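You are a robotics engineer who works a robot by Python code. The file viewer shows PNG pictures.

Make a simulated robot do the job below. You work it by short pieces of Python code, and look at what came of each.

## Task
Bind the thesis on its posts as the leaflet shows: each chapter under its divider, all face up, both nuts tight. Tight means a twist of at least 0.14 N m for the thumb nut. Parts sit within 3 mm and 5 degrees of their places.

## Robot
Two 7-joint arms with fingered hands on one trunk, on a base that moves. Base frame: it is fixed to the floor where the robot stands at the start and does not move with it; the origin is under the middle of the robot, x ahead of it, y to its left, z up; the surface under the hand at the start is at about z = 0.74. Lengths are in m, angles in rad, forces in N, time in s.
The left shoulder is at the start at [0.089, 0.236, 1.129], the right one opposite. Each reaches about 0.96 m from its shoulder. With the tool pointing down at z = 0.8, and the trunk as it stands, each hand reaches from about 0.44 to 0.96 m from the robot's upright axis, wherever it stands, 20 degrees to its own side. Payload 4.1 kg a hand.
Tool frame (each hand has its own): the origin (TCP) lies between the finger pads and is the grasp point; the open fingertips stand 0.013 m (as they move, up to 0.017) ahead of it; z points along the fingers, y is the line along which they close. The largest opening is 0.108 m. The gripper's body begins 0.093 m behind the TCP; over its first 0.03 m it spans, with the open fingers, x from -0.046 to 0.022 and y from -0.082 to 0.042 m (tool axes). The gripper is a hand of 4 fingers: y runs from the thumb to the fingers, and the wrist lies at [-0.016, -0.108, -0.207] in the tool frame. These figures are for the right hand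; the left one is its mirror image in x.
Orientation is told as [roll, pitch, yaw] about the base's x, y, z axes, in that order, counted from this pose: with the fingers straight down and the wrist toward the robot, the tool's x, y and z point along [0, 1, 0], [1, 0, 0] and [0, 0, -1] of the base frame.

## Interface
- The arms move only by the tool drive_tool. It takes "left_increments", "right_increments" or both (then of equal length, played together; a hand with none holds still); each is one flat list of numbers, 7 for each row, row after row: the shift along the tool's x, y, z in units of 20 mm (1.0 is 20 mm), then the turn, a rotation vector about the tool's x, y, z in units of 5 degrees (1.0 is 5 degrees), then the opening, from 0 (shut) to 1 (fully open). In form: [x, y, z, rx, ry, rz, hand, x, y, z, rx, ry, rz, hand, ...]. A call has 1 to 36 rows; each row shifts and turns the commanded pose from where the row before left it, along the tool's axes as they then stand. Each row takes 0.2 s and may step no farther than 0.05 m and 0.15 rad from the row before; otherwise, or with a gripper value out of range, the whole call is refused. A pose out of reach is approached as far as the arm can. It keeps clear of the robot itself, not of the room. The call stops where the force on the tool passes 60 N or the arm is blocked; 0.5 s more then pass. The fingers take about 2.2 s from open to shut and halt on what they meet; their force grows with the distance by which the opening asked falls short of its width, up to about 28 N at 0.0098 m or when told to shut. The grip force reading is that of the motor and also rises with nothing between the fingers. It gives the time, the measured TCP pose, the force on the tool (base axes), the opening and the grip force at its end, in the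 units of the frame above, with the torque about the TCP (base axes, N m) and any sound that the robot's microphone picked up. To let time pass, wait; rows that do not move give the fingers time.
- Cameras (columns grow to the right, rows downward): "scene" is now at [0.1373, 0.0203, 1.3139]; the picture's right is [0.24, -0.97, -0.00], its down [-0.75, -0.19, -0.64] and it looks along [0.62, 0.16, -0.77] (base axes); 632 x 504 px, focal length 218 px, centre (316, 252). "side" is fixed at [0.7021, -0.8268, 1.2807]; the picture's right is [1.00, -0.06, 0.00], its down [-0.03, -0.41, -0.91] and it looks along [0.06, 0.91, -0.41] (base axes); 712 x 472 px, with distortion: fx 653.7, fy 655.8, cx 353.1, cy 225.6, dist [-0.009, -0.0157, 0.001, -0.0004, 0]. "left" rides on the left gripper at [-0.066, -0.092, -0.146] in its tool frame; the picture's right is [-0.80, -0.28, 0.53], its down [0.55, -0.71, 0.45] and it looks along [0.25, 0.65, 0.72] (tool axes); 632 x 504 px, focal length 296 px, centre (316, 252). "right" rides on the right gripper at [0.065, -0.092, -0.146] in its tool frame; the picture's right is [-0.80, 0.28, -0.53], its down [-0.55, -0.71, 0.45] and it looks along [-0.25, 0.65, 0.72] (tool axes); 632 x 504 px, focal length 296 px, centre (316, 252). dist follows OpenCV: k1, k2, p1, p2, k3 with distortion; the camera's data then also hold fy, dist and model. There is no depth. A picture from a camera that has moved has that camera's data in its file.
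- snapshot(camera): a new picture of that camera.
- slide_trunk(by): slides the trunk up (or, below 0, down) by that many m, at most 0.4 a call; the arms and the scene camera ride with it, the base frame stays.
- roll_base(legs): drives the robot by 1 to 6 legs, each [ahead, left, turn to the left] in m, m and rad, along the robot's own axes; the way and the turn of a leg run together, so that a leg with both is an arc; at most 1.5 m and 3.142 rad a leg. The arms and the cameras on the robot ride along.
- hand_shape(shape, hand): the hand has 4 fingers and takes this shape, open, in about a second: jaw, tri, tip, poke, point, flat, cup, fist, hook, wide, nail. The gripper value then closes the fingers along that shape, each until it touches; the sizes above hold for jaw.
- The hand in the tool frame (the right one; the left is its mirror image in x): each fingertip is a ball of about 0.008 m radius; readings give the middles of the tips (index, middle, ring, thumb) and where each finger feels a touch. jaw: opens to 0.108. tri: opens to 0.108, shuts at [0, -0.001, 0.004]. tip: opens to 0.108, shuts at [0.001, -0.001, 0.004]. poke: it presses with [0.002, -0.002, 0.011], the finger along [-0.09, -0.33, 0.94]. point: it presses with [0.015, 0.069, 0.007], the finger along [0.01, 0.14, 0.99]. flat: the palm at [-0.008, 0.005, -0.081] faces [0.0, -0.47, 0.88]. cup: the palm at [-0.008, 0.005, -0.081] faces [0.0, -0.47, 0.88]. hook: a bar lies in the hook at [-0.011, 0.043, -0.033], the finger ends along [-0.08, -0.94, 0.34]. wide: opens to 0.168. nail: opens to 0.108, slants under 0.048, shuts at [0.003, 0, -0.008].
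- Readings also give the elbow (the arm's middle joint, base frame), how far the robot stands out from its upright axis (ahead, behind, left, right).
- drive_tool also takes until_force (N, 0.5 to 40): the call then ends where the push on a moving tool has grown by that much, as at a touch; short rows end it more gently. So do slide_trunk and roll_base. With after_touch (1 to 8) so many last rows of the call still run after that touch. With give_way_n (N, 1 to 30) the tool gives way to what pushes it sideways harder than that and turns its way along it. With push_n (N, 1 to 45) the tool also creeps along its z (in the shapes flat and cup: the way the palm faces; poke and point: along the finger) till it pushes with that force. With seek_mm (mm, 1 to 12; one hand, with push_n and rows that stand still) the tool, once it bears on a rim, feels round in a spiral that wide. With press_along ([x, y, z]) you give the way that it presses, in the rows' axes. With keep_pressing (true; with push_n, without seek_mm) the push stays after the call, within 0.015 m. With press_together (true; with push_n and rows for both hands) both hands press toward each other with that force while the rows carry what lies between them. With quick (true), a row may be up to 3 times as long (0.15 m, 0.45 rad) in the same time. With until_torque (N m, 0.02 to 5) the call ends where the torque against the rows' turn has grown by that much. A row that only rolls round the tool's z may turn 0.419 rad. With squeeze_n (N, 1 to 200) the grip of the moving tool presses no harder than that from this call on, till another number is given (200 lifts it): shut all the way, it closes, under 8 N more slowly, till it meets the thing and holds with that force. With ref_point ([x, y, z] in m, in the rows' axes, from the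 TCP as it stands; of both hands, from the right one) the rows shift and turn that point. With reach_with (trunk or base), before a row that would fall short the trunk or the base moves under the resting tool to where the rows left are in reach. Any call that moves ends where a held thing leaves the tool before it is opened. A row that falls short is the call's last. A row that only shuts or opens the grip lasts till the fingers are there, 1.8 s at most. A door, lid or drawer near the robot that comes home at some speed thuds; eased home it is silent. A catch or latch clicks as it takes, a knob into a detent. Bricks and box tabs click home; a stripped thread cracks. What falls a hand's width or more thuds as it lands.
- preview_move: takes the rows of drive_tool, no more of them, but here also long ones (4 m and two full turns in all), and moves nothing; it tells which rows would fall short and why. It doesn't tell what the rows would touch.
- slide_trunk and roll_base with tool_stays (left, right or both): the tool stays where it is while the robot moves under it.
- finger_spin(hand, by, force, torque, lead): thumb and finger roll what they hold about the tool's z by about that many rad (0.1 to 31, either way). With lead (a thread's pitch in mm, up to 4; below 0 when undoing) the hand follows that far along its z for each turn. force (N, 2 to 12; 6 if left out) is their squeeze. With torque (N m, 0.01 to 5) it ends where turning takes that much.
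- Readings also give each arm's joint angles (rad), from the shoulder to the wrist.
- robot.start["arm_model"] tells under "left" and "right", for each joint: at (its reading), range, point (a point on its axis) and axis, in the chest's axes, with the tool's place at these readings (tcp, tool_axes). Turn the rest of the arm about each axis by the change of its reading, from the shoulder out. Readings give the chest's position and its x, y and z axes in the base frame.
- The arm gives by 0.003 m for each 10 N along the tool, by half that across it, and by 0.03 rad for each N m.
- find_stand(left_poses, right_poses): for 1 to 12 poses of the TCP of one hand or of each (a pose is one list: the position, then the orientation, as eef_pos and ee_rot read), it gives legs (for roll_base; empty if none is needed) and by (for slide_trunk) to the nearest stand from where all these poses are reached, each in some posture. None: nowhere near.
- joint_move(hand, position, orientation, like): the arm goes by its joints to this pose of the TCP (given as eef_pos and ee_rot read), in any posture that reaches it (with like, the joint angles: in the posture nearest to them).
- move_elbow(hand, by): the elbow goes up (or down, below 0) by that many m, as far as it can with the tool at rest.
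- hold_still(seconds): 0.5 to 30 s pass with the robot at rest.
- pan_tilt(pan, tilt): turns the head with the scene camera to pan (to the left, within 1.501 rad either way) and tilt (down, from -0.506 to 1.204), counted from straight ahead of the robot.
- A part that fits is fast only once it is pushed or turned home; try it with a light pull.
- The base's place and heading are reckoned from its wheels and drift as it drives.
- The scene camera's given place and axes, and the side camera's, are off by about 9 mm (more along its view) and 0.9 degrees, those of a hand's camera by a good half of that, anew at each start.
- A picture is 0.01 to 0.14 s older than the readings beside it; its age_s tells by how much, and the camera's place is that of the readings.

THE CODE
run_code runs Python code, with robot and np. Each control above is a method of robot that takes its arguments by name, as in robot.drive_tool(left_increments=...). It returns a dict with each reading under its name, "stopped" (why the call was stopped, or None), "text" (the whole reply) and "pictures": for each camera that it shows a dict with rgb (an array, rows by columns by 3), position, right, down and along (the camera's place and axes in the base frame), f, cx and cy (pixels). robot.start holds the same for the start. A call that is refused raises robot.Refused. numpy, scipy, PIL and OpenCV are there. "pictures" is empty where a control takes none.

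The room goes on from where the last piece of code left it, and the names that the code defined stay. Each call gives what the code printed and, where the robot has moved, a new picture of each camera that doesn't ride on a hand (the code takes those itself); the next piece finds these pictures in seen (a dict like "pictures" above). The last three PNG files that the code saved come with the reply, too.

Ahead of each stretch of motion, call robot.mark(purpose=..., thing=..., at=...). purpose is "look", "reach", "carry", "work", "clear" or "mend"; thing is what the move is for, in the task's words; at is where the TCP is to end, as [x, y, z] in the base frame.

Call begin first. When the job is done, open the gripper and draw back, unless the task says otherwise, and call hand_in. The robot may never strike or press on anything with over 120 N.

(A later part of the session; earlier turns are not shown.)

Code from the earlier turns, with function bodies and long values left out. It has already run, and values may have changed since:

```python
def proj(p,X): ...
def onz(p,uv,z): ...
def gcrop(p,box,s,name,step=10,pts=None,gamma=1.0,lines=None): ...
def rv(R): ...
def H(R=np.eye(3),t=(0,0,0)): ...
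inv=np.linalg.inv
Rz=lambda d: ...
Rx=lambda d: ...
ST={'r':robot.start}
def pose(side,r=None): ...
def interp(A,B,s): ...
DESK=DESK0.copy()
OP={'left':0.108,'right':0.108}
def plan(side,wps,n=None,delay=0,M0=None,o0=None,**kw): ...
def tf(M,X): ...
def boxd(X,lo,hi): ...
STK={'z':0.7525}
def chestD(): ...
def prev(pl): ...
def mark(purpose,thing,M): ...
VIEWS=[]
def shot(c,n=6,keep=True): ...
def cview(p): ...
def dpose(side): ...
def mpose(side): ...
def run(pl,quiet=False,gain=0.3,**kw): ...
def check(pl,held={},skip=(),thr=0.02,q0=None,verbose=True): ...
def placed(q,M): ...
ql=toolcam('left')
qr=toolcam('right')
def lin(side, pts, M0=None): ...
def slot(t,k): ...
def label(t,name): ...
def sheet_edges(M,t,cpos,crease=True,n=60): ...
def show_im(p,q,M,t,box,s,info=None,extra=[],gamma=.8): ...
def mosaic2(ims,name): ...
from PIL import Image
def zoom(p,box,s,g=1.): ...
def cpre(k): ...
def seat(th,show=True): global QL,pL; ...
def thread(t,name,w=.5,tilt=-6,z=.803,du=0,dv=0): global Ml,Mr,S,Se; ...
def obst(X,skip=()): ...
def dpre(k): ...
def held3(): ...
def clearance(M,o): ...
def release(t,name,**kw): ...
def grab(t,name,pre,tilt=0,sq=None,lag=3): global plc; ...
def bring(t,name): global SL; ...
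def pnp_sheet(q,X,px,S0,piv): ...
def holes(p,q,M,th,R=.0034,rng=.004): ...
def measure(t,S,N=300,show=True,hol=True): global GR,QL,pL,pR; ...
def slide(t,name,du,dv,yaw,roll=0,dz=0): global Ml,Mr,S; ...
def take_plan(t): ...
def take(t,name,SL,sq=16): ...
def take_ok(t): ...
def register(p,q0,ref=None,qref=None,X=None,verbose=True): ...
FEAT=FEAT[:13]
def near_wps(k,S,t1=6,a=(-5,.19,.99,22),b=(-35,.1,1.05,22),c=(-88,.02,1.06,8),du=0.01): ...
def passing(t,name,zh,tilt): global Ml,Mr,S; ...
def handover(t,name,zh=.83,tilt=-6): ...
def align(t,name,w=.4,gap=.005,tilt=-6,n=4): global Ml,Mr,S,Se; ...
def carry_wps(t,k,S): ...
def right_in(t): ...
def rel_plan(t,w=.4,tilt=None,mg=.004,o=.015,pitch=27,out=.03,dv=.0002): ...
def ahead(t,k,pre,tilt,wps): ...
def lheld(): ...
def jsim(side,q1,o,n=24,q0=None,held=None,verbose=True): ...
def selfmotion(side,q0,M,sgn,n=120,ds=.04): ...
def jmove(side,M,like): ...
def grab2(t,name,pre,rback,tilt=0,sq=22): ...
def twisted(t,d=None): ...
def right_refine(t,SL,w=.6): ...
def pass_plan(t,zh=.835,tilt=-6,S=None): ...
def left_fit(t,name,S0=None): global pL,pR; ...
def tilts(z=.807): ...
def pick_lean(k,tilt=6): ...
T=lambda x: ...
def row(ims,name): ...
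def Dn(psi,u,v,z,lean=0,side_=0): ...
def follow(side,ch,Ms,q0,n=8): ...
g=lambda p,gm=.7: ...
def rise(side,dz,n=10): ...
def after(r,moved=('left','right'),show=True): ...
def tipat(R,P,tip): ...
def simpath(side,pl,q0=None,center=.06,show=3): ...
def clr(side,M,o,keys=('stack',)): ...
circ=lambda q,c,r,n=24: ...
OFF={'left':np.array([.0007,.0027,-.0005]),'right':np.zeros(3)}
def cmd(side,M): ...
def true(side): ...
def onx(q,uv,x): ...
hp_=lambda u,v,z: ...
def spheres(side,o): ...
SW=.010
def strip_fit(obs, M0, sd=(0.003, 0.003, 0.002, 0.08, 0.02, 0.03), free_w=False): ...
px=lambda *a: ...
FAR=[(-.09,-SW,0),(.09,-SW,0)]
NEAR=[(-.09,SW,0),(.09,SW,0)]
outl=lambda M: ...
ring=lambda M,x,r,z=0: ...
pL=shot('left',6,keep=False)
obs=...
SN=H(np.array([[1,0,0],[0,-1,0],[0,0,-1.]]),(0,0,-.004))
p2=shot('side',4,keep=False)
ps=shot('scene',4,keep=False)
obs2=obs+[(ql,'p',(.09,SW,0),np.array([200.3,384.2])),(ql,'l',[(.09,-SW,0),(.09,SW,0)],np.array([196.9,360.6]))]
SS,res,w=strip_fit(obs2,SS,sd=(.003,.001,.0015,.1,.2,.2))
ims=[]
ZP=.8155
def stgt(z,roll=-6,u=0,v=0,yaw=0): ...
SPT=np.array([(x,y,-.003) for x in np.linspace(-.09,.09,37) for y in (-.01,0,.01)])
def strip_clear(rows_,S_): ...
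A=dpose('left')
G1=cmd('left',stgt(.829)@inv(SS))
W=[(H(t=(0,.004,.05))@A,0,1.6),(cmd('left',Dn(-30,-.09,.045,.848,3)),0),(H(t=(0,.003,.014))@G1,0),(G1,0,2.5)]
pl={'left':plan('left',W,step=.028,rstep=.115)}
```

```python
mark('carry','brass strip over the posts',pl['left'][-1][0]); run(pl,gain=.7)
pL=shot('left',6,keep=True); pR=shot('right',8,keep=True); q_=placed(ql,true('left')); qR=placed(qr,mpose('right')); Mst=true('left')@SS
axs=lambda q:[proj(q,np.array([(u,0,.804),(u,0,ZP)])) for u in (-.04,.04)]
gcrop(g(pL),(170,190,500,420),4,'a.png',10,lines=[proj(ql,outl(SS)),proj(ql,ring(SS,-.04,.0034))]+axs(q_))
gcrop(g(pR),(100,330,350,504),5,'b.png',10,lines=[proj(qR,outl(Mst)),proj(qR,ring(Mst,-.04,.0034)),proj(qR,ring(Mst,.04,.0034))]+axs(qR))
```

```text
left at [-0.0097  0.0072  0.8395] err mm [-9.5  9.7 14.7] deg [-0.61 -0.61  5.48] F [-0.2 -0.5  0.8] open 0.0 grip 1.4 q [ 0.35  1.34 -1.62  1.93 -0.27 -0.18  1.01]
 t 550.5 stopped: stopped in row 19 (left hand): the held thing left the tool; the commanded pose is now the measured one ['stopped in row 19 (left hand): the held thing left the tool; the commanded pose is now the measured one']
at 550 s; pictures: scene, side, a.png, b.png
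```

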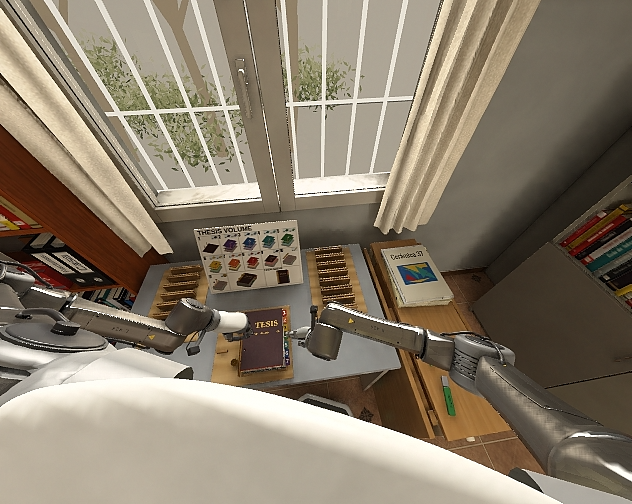

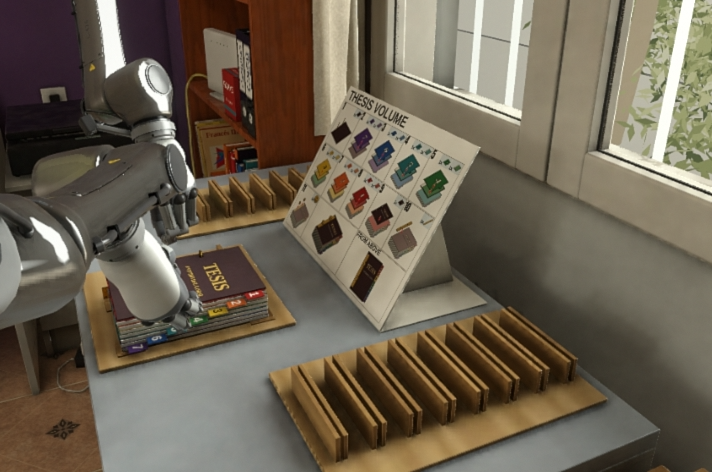

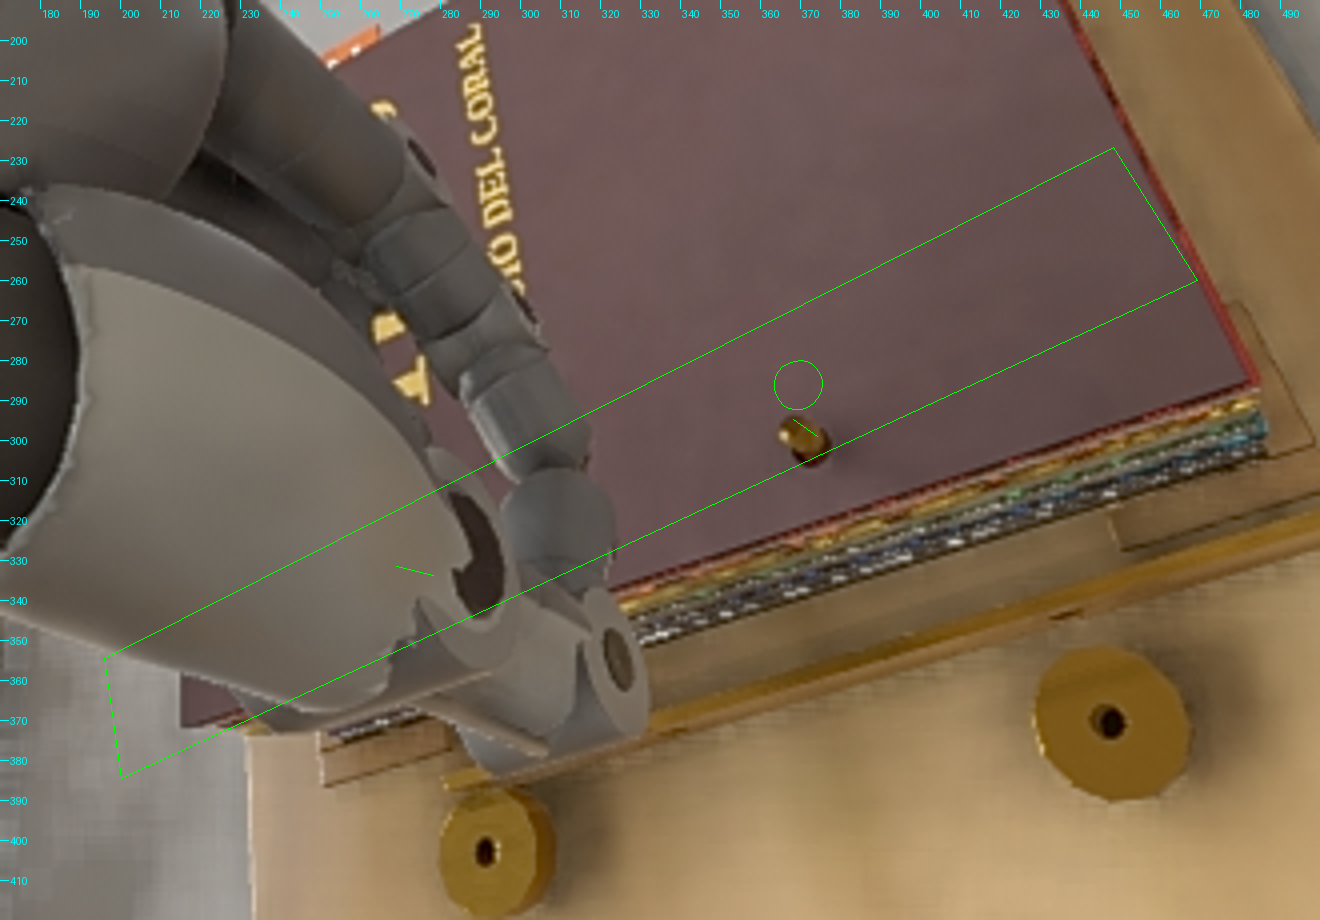

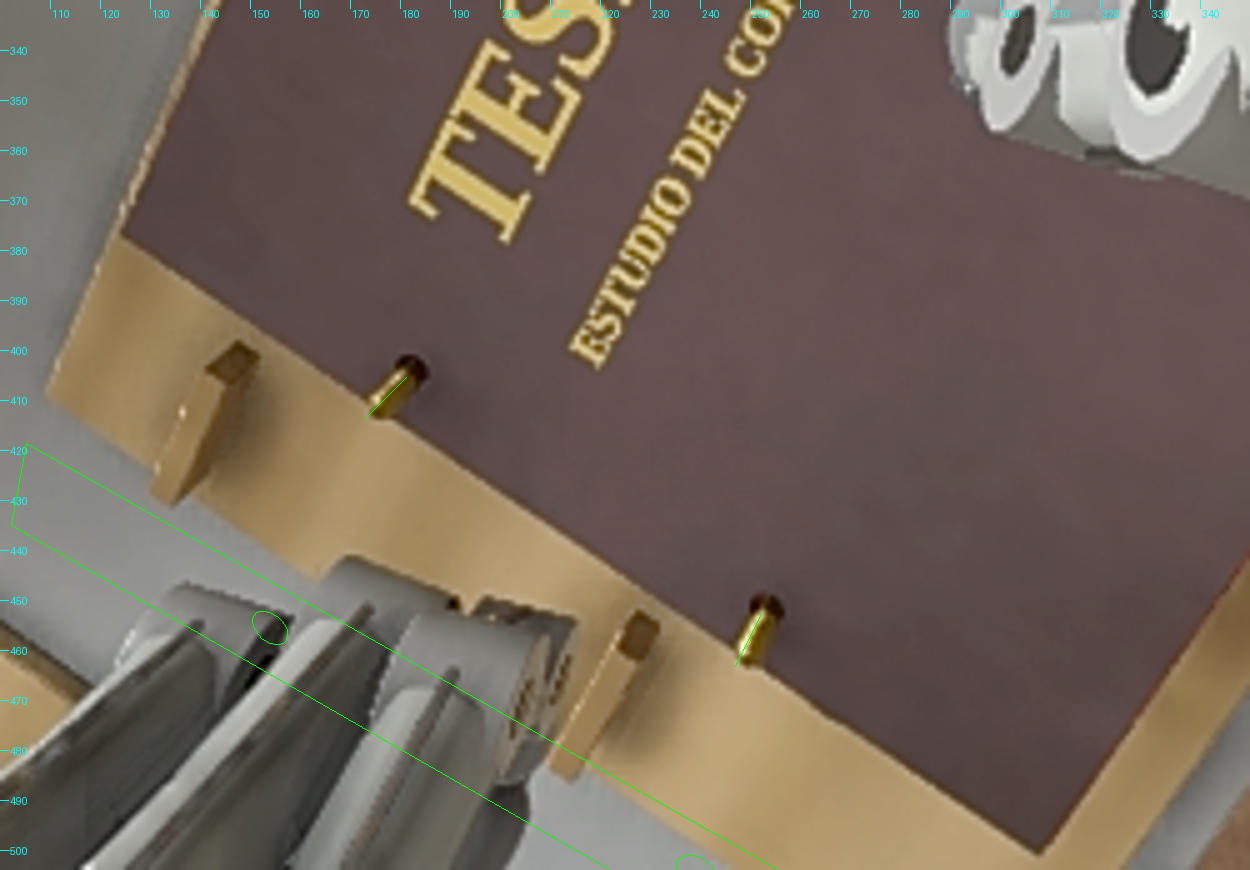

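```python
print(ST['r']['text'])
OP['left']=0
gcrop(g(pL),(400,270,560,420),8,'a.png',10,pts=proj(q_,FEAT[1:3]))
gcrop(g(pL),(220,320,420,440),6.5,'b.png',10,pts=proj(q_,FEAT[1:3]))
ps=shot('scene',8,keep=True); gcrop(g(ps),(205,300,305,390),11,'c.png',10,pts=proj(cview(ps),FEAT[1:3]))
```

```text
time_s: 550.5
left_eef_pos: [0.4722, 0.1024, 0.8395]
left_ee_rot: [-0.013, 0.126, -1.001]
left_wrist_force: [0.0, -0.5, 0.8]
left_torque: [0.01, -0.01, 0.02]
left_opening: 0.0
left_grasp_force: 1.4
left_shape: nail
left_fingertips: [[-0.0026, 0.0076, -0.0071], [0.01, -0.0042, -0.0515], [0.0265, -0.0083, -0.0603], [-0.002, -0.0086, -0.0086]]
left_joint angles: [0.354, 1.335, -1.62, 1.934, -0.269, -0.185, 1.009]
left_elbow: [0.3222, 0.3634, 1.315]
right_eef_pos: [0.5249, -0.0721, 0.8546]
right_ee_rot: [0.555, 0.91, -0.907]
right_wrist_force: [-0.1, -0.2, -0.1]
right_torque: [0.01, -0.02, 0.0]
right_opening: 0.0232
right_grasp_force: 0.0
right_shape: tri
right_fingertips: [[0.0094, 0.0196, 0.0034], [-0.0088, 0.0197, 0.0042], [-0.027, -0.0077, -0.0594], [-0.0007, -0.0186, 0.0028]]
right_joint angles: [0.621, 0.278, -1.377, 1.639, -2.714, 1.033, -0.298]
right_elbow: [0.4751, -0.5286, 1.1195]
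left joints allow a turn about the tool's z of: [4.712, -3.142]
trunk travel left (down, up): [-0.927, 0.013]
robot x, y, heading: [0.1683, -0.2377, 0.0]
stands out: [0.412, 0.289, 0.678, 0.347]
chest position: [0.1691, -0.2341, 1.4201]
chest axes: [[1.0, -0.0006, -0.0014], [0.0006, 1.0, -0.002], [0.0014, 0.002, 1.0]]
head pan, tilt: [0.248, 0.876]
stopped in row 19 (left hand): the held thing left the tool; the commanded pose is now the measured one
at 550 s; pictures: a.png, b.png, c.png
```

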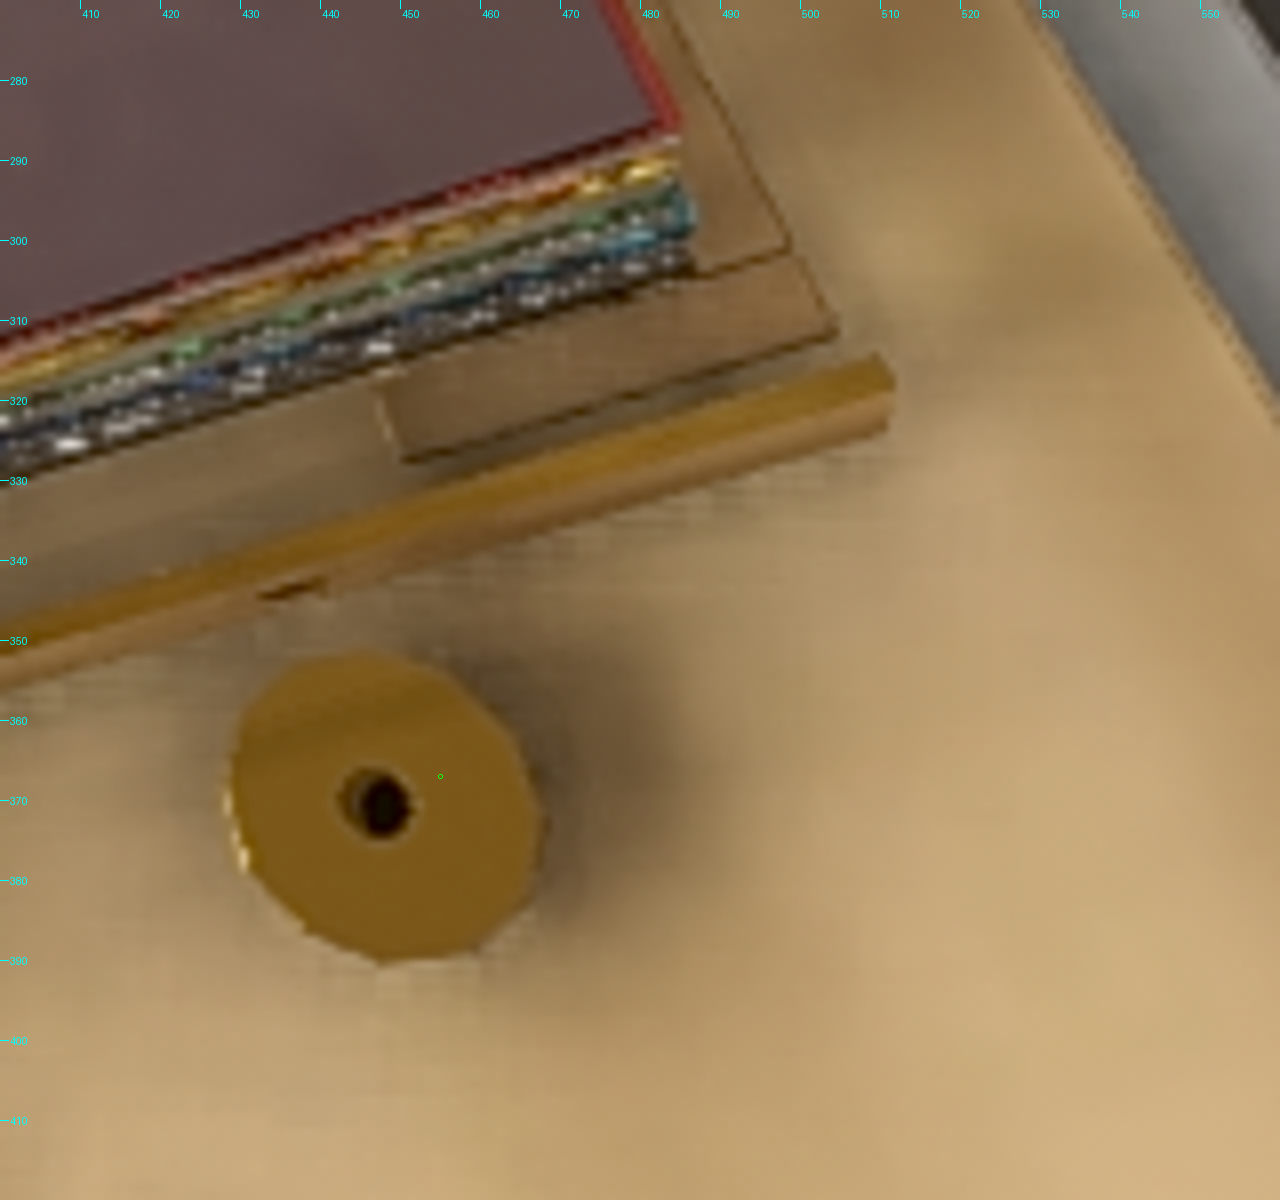

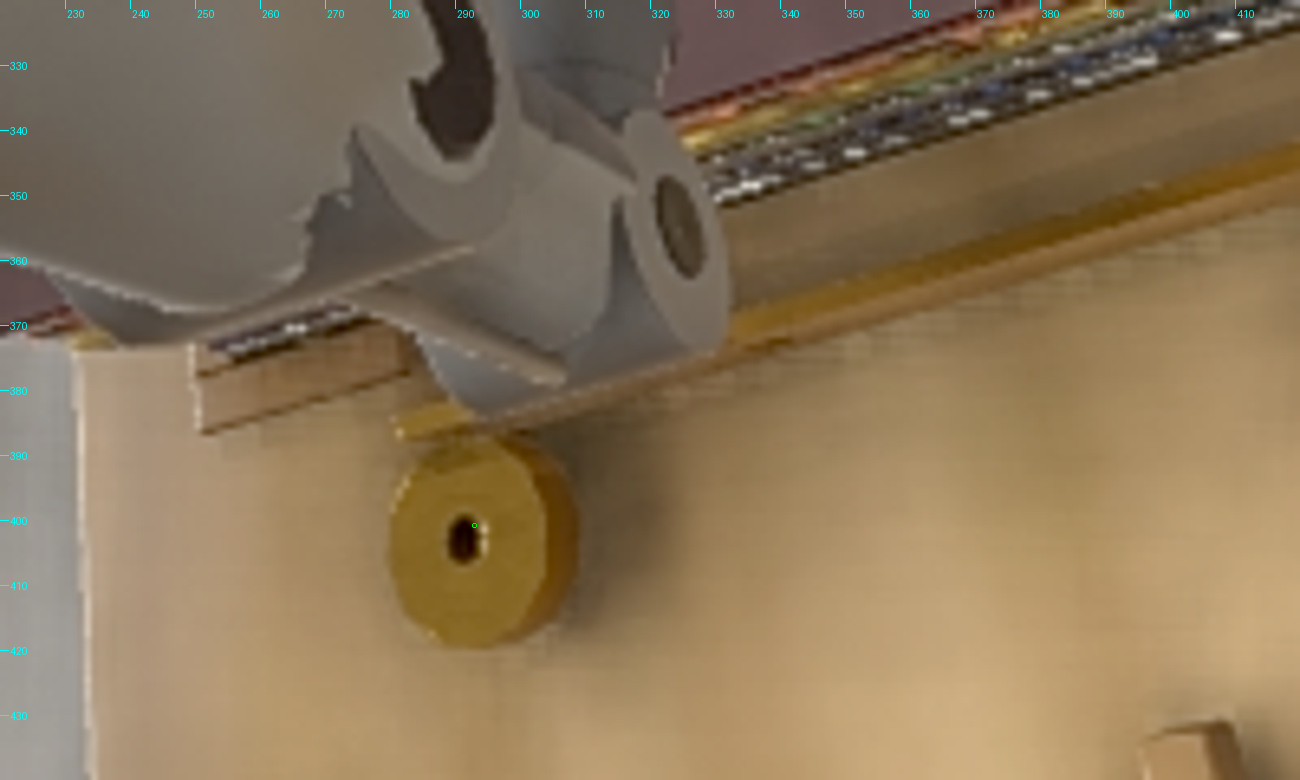

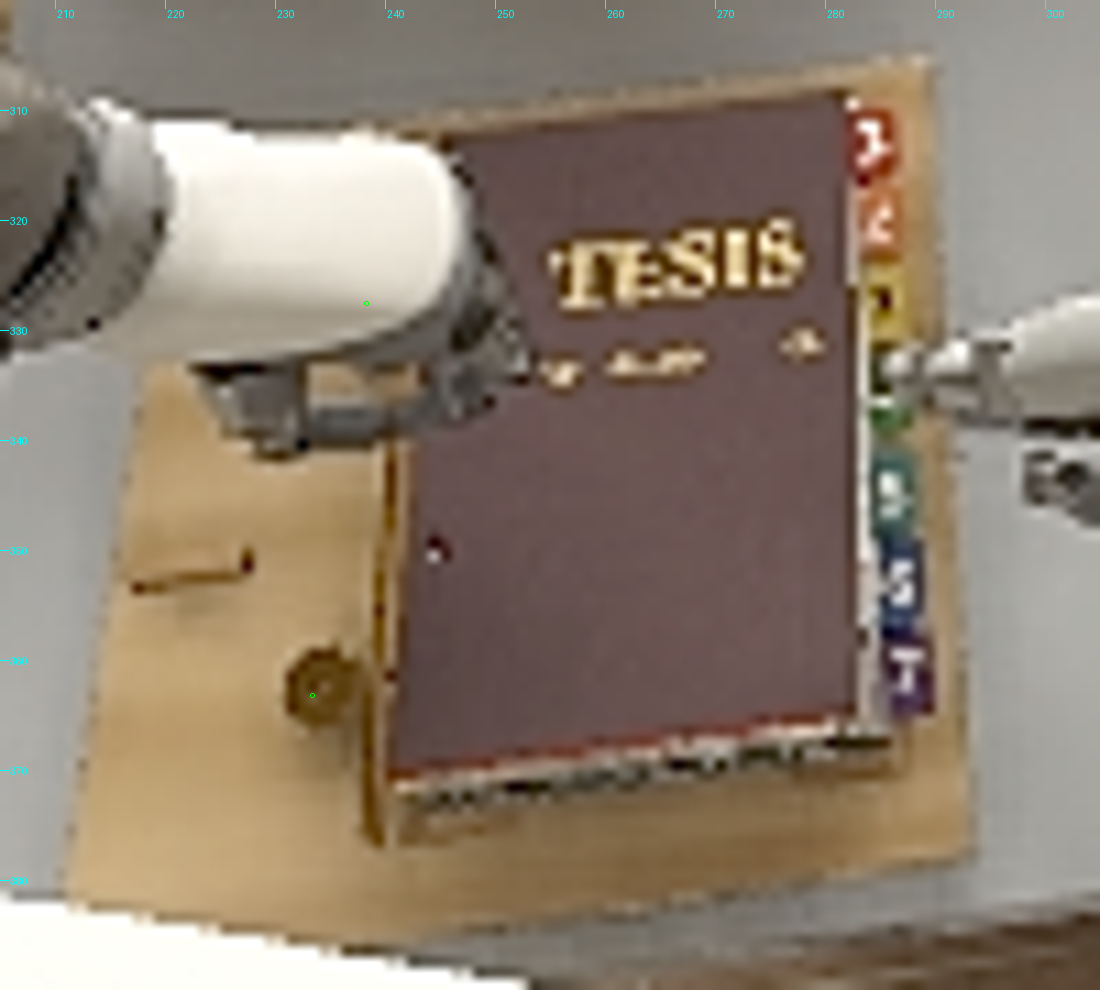

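```python
pa_=lambda *a:np.array(a)/8+[400,270]; pb_=lambda *a:np.array(a)/6.5+[220,320]
# register on fixed features: corner blocks, rest block, post
qq=placed(ql,mpose('left'))
for nm,uv,z in [('block near outer',pa_(836,326),.7497),('block near inner end',pa_(403,460),.7497),('block far outer',pb_(203,432),.7497),('block far inner end',pb_(412,370),.7497),('rest top a',pb_(1143,738),.755),('rest top b',pb_(1215,722),.755),('cover corner',pa_(661,121),.804),('nN',pa_(372,802),.7614),('nF',pb_(467,540),.7614),('post tip',np.array([368,296.5]),.8155),('board far edge',pb_(82,500),.7472),('board near edge',pa_(1150,210),.7472)]:
    print(nm,onz(qq,uv,z).round(4))
TH_=.003
M0=H(Rx(90),(-.02,.032,.7572))   # strip frame: x along +u, y up, z=-v ; top face (z=0) is the -v face
obs=[(qq,'p',(-.09,SW,0),pa_(877,354)),(qq,'p',(-.09,SW,-TH_),pa_(894,385)),(qq,'p',(-.09,-SW,-TH_),pa_(887,428)),(qq,'p',(.09,SW,0),pb_(394,420)),(qq,'p',(.09,SW,-TH_),pb_(398,441)),(qq,'p',(-.04,0,-TH_),pa_(293,590)),
     (qq,'l',[(-.09,SW,0),(.09,SW,0)],pa_(0,617)),(qq,'l',[(-.09,SW,-TH_),(.09,SW,-TH_)],pa_(0,657)),(qq,'l',[(-.09,-SW,-TH_),(.09,-SW,-TH_)],pa_(0,692))]
MU,res,w=strip_fit(obs,M0,sd=(.01,.002,.01,.3,.05,.01)); print(MU.round(4),res)
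print(tf(MU,[(x,y,z) for x in (-.09,0,.09) for y,z in ((SW,0),(SW,-TH_),(-SW,0),(-SW,-TH_))]))
Image.fromarray(g(pL)['rgb']).resize((1264,1008),Image.BICUBIC).save('a.png')
```

```text
block near outer [-0.1137  0.0193  0.7497]
block near inner end [-0.0762  0.0197  0.7497]
block far outer [0.1135 0.0194 0.7497]
block far inner end [0.0755 0.0195 0.7497]
rest top a [-0.0155  0.078   0.755 ]
rest top b [-0.0236  0.0777  0.755 ]
cover corner [-0.1043  0.0123  0.804 ]
nN [-0.0638  0.0475  0.7614]
nF [0.0624 0.0434 0.7614]
post tip [-0.0406 -0.0009  0.8155]
board far edge [0.1398 0.0234 0.7472]
board near edge [-0.1396  0.0171  0.7472]
[[ 0.9999 -0.0013  0.0142 -0.0236]
 [ 0.0142  0.0017 -0.9999  0.0266]
 [ 0.0013  1.      0.0017  0.7583]
 [ 0.      0.      0.      1.    ]] [-0.1 -0.4  0.2  0.2 -0.1  0.1  0.1 -0.4 -0.   0.2 -0.2 -0.2  0.4  0.   0. ]
[[-0.1136  0.0253  0.7682]
 [-0.1136  0.0283  0.7682]
 [-0.1136  0.0253  0.7482]
 [-0.1136  0.0283  0.7482]
 [-0.0236  0.0266  0.7683]
 [-0.0236  0.0296  0.7683]
 [-0.0236  0.0266  0.7483]
 [-0.0236  0.0296  0.7483]
 [ 0.0664  0.0279  0.7684]
 [ 0.0664  0.0309  0.7684]
 [ 0.0664  0.0279  0.7484]
 [ 0.0664  0.0309  0.7484]]
at 550 s; pictures: a.png
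```

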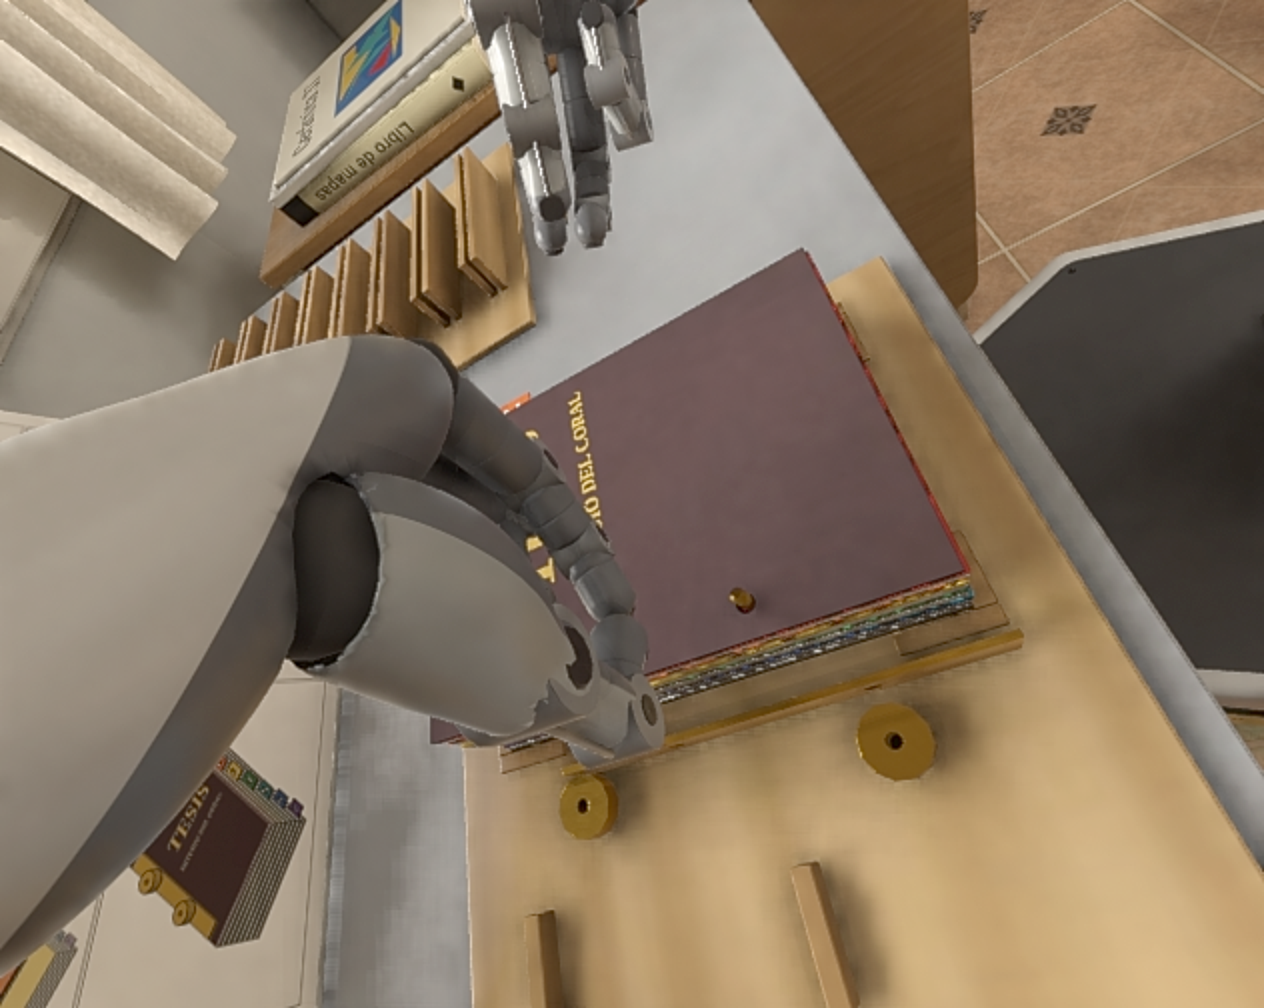

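```python
OFF['left']=np.array([0,.001,0.])
def wall_clear(M,o,shape='tip'):
    k=o/.108; y=o/2+.008
    P=np.array([(0,y,.004,.007),(0,y+.0028,.012,.0003),(-.003,.018+.04*k,-.0145,.010),(-.005,.0255+.03*k,-.027,.0115),(-.007,.033+.02*k,-.039,.012),(.01,.036,-.05,.012),(.029,.034,-.053,.012),(.01,.014,-.038,.01),(0,-y,.003,.008),(0,-y-.0034,.0122,.0003),(.003,-.02-.04*k,-.02,.011)])
    X=tf(M,P[:,:3]); return ((boxd(X,(-.105,-.136,.7),(.105,.0135,.804))-P[:,3])*1000).round(1),((X[8:,2]-P[8:,3]-.7472)*1000).round(1)
def face_pose(L,o,vb,zb,u=-.0236):
    R_=Dn(-89.2,0,0,0,-L,0)[:3,:3]; return tipat(R_,(u,vb,zb),(-.001,o/2+.008,.004))
for L in (27,30,33):
    M=face_pose(L,.011,.022,.769); print(L,M[:3,2].round(2),M[:3,3].round(4),wall_clear(M,.011))
M=face_pose(30,.011,.022,.769); qn=np.array(ST['r']['left_joint angles'])
for a in follow('left',chestD(),[H(t=(0,.012,.06))@M,M,H(t=(0,.01,.07))@M,H(t=(.02,-.06,.06))@M,Dn(-90,0,-.03,.805)],qn): print(np.array(a[:3]),a[3].round(2),a[4][3].round(2))
```

```text
27 [ 0.01 -0.45 -0.89] [-0.0228  0.0359  0.7664] (array([ 1.5,  2.1, -0.8, -2.4,  3.7, 14.8, 18. , 17.4, 25. , 31.6, 41.9]), array([ 2.4,  0.4, 15.1]))
30 [ 0.01 -0.5  -0.87] [-0.0228  0.0357  0.7657] (array([ 1.5,  1.8,  0.3, -0.6,  5.2, 16.1, 19.5, 19.3, 24.4, 30.4, 42.1]), array([ 1.2, -0.8, 12.8]))
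33 [ 0.01 -0.54 -0.84] [-0.0228  0.0355  0.765 ] (array([ 1.5,  1.5,  1.4,  1.2,  6.8, 17.6, 21.1, 21.1, 23.7, 29.2, 42.1]), array([-0.1, -1.9, 10.5]))
[0.64 0.91 0.  ] [-0.24  1.07 -0.86  1.36 -0.22  0.9   0.51] [-0.2   0.32  1.22]
[0.93 1.01 0.  ] [-0.14  0.93 -0.95  1.13 -0.2   0.97  0.44] [-0.19  0.29  1.17]
[0.92 0.92 0.  ] [-0.23  1.11 -0.89  1.41 -0.17  0.87  0.48] [-0.19  0.33  1.23]
[0.93 1.03 0.  ] [-0.12  1.04 -0.95  1.45 -0.2   0.74  0.54] [-0.17  0.31  1.2 ]
[0.82 0.82 0.  ] [ 0.31  1.19 -1.5   1.7  -0.49  0.09  1.05] [-0.06  0.29  1.26]
at 550 s; pictures: none, as the robot has not moved
```

```python
FP=face_pose(30,.008,.0218,.768); HV=H(t=(0,.002,.018))@FP
mark('mend','brass strip, fallen on its edge',HV)
r=robot.hand_shape(shape='tip',hand='left'); after(r,('left',),show=False); OP['left']=.108; print(r['left_fingertips'],r['left_opening'])
A=dpose('left')
W=[(H(interp(A,HV,.45)[:3,:3],(-.018,.035,.858)),.06),(cmd('left',H(t=(0,.012,.04))@HV),.012),(cmd('left',HV),.008,2.5)]
pl={'left':plan('left',W)}; check(pl,thr=.02)
if 'every row is in reach' in prev(pl):
    run(pl,gain=.8)
    ft=np.array(ST['r']['left_fingertips']); print(ft,tf(true('left'),ft[[0,3]]))
    pL=shot('left',6,keep=True); q_=placed(ql,true('left')); MUt=H(t=(0,.001,-.001))@MU
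    gcrop(g(pL),(220,200,480,420),5,'a.png',10,lines=[proj(q_,outl(MUt)),proj(q_,outl(MUt@H(t=(0,0,-TH_))))],pts=proj(ql,ft[[0,3]]))
    pR=shot('right',4,keep=False); gcrop(g(pR),(130,380,300,504),6,'b.png',10)
```

```text
[[0.0004, 0.0599, 0.0048], [0.01, -0.0042, -0.0515], [0.0265, -0.0083, -0.0603], [0.0064, -0.0542, 0.004]] 0.1046
 rows 14 near: {'left board': (18, 13), 'left stack': (3, 13), 'left post-1': (15, 13)} [('left', 'margin 0.59 err 0.0000')]
 preview: ['every row is in reach']
   left at [-0.0211  0.0357  0.7831] err mm [ 1.7  0.5 -0.4] deg [ 0.15  0.05 -0.4 ] F [0.6 0.6 0. ] open 0.007 grip 0.1 q [-0.18  0.98 -0.92  1.22 -0.22  0.94  0.46]
 t 554.7 stopped: None []
[[-0.0011  0.0113  0.0037]
 [ 0.0104 -0.0037 -0.0512]
 [ 0.0265 -0.0083 -0.0603]
 [-0.0009 -0.0126  0.0035]] [[-0.0224  0.025   0.7856]
 [-0.0224  0.0458  0.7739]]
at 555 s; pictures: scene, side, a.png, b.png
```

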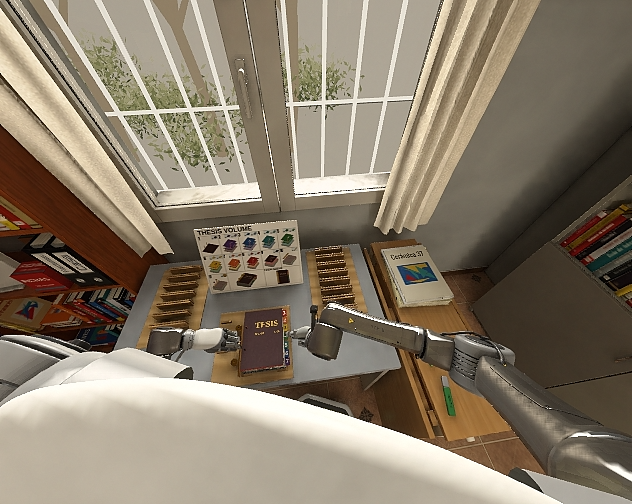

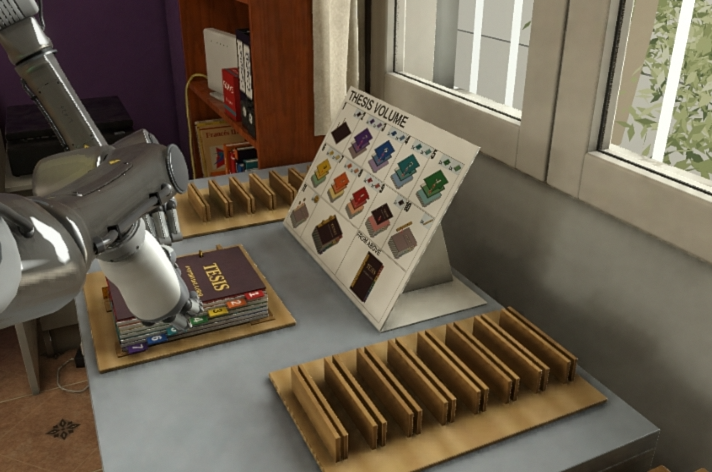

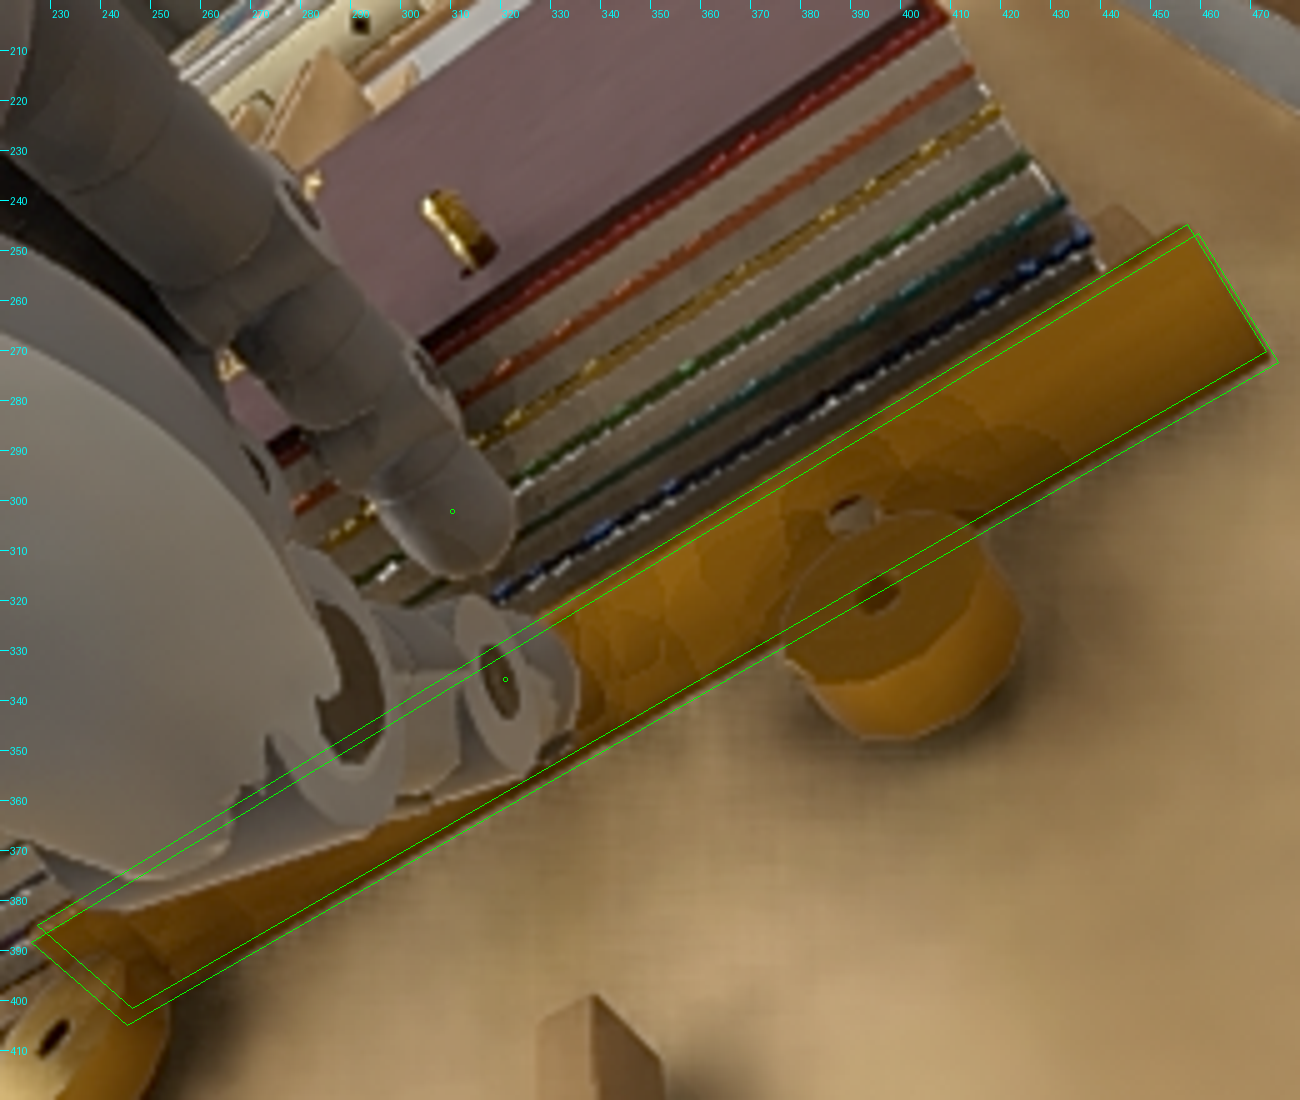

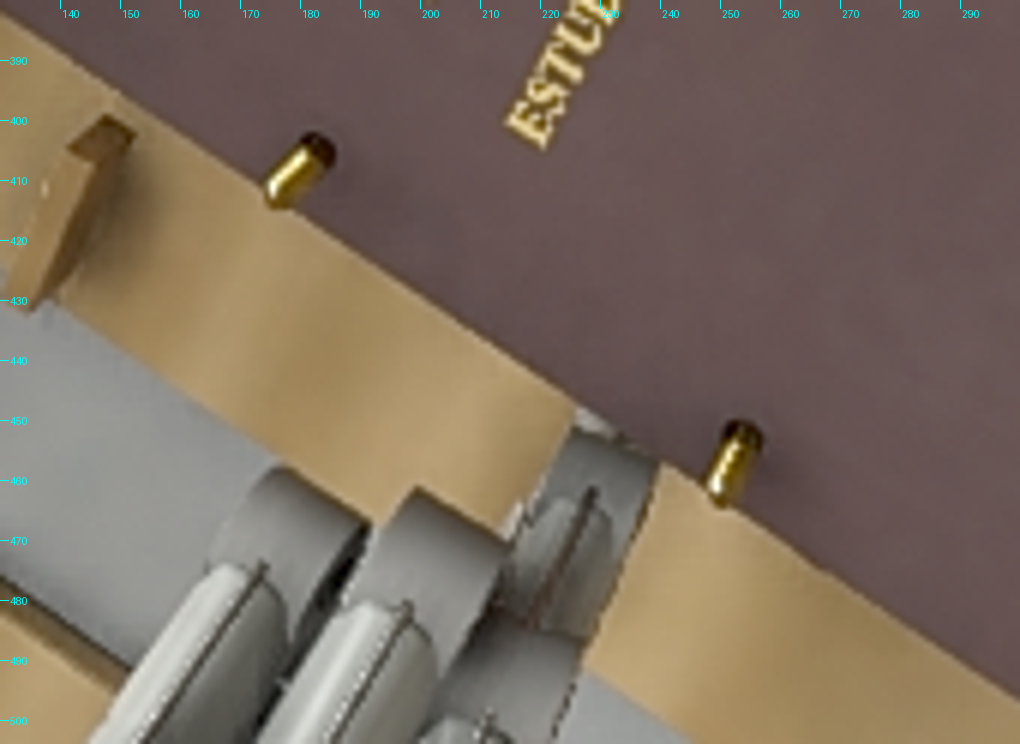

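```python
A=dpose('left'); B=H(t=(-.001,-.0028,-.005))@A; C=H(t=(-.001,-.0028,-.0168))@A
rows_=lin('left',[(B,.008,2),(C,.008,4)])
mark('mend','brass strip, pinch at its middle',C); run({'left':rows_},until_force=2.5,gain=.8)
ft=np.array(ST['r']['left_fingertips']); print(ft,tf(true('left'),ft[[0,3]]))
pL=shot('left',4,keep=False); q_=placed(ql,true('left'))
gcrop(g(pL),(220,200,480,420),5,'a.png',10,lines=[proj(q_,outl(MUt)),proj(q_,outl(MUt@H(t=(0,0,-TH_))))],pts=proj(ql,ft[[0,3]]))
```

```text
left at [-0.0237  0.0333  0.7667] err mm [-1.3  0.5  0.3] deg [ 0.03  0.01 -0.08] F [ 0.3 -0.8  0.2] open 0.0091 grip 0.0 q [-0.16  0.94 -0.93  1.15 -0.22  0.96  0.45]
 t 556.7 stopped: stopped in row 6 (left hand): the force on the tool changed by as much as was asked; the commanded pose now lies on the row's line, as far along as the tool got ["stopped in row 6 (left hand): the force on the tool changed by as much as was asked; the commanded pose now lies on the row's line, as far along as the tool got"]
[[-0.0011  0.0113  0.0037]
 [ 0.0091 -0.0042 -0.0504]
 [ 0.0265 -0.0083 -0.0603]
 [ 0.0003 -0.0134  0.0028]] [[-0.0247  0.0227  0.7691]
 [-0.0235  0.0446  0.7576]]
at 557 s; pictures: scene, side, a.png
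```

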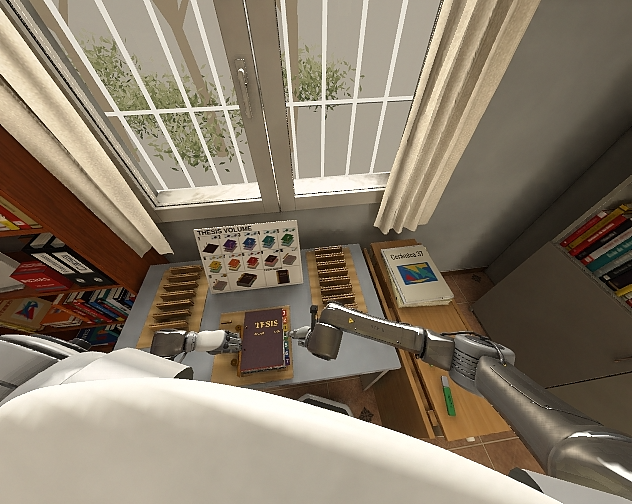

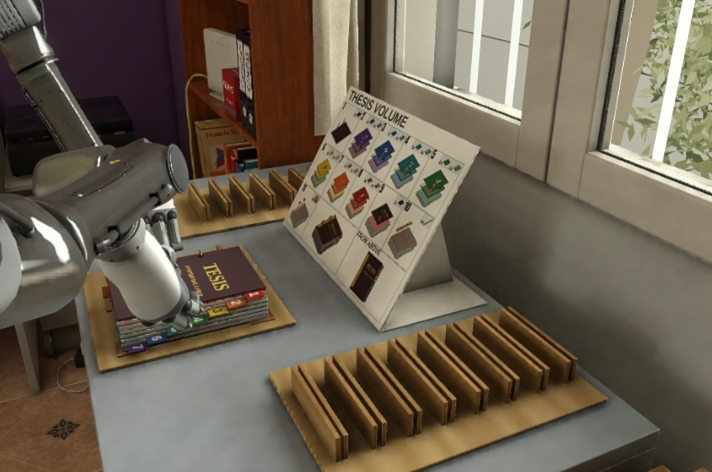

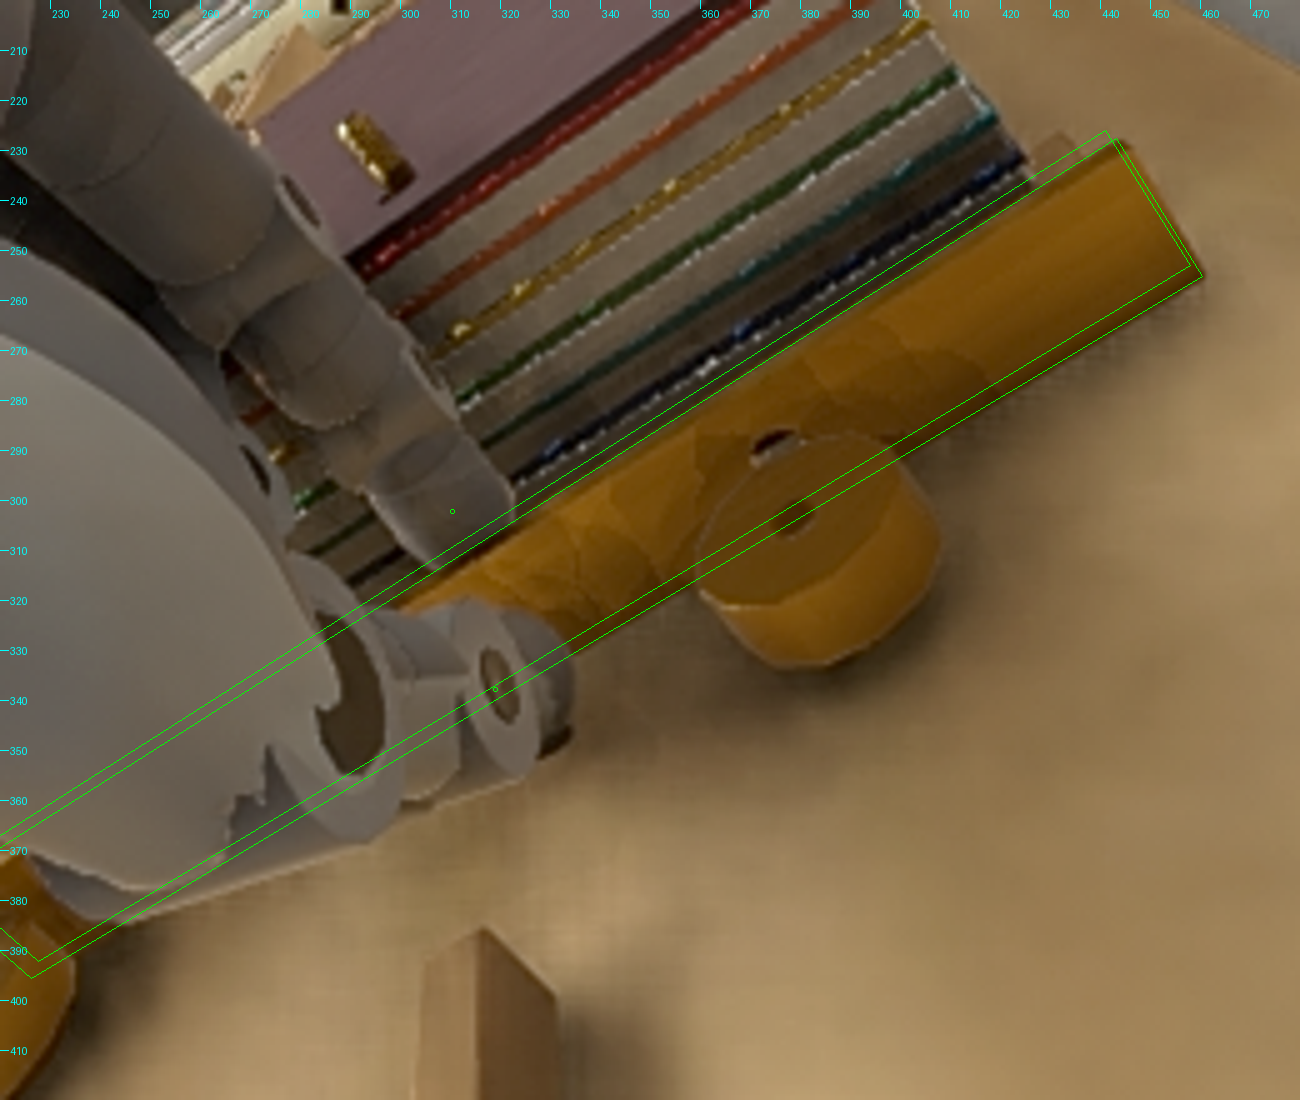

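```python
A=dpose('left')
rows_=[(H(t=(0,-.0002,-.001))@A,.008),(H(t=(0,-.0006,-.0022))@A,.0045),(H(t=(0,-.001,-.0028))@A,0),(H(t=(0,-.001,-.0028))@A,0)]
mark('mend','brass strip, pinch at its middle',rows_[-1][0]); run({'left':rows_},squeeze_n=11,gain=.8)
ft=np.array(ST['r']['left_fingertips']); print(ft,tf(true('left'),ft[[0,3]]))
pL=shot('left',6,keep=False); q_=placed(ql,true('left'))
gcrop(g(pL),(190,200,480,420),4.5,'a.png',10,pts=proj(ql,ft[[0,3]]))
```

```text
left at [-0.0231  0.0321  0.7644] err mm [ 0.6 -0.2  0.5] deg [0. 0. 0.] F [-0.9  1.5  0.3] open 0.0082 grip 10.9 q [-0.15  0.93 -0.94  1.14 -0.22  0.96  0.44]
 t 558.1 stopped: None ['left_touch: [[-0.0019, 0.0018, 0.0025], -, -, [-0.0014, -0.0007, 0.0034]]']
[[-0.0018  0.0068  0.0025]
 [ 0.0108 -0.0028 -0.0593]
 [ 0.027  -0.006  -0.0678]
 [-0.0003 -0.0072  0.0017]] [[-0.025   0.026   0.7655]
 [-0.0236  0.0386  0.7592]]
at 558 s; pictures: scene, side, a.png
```

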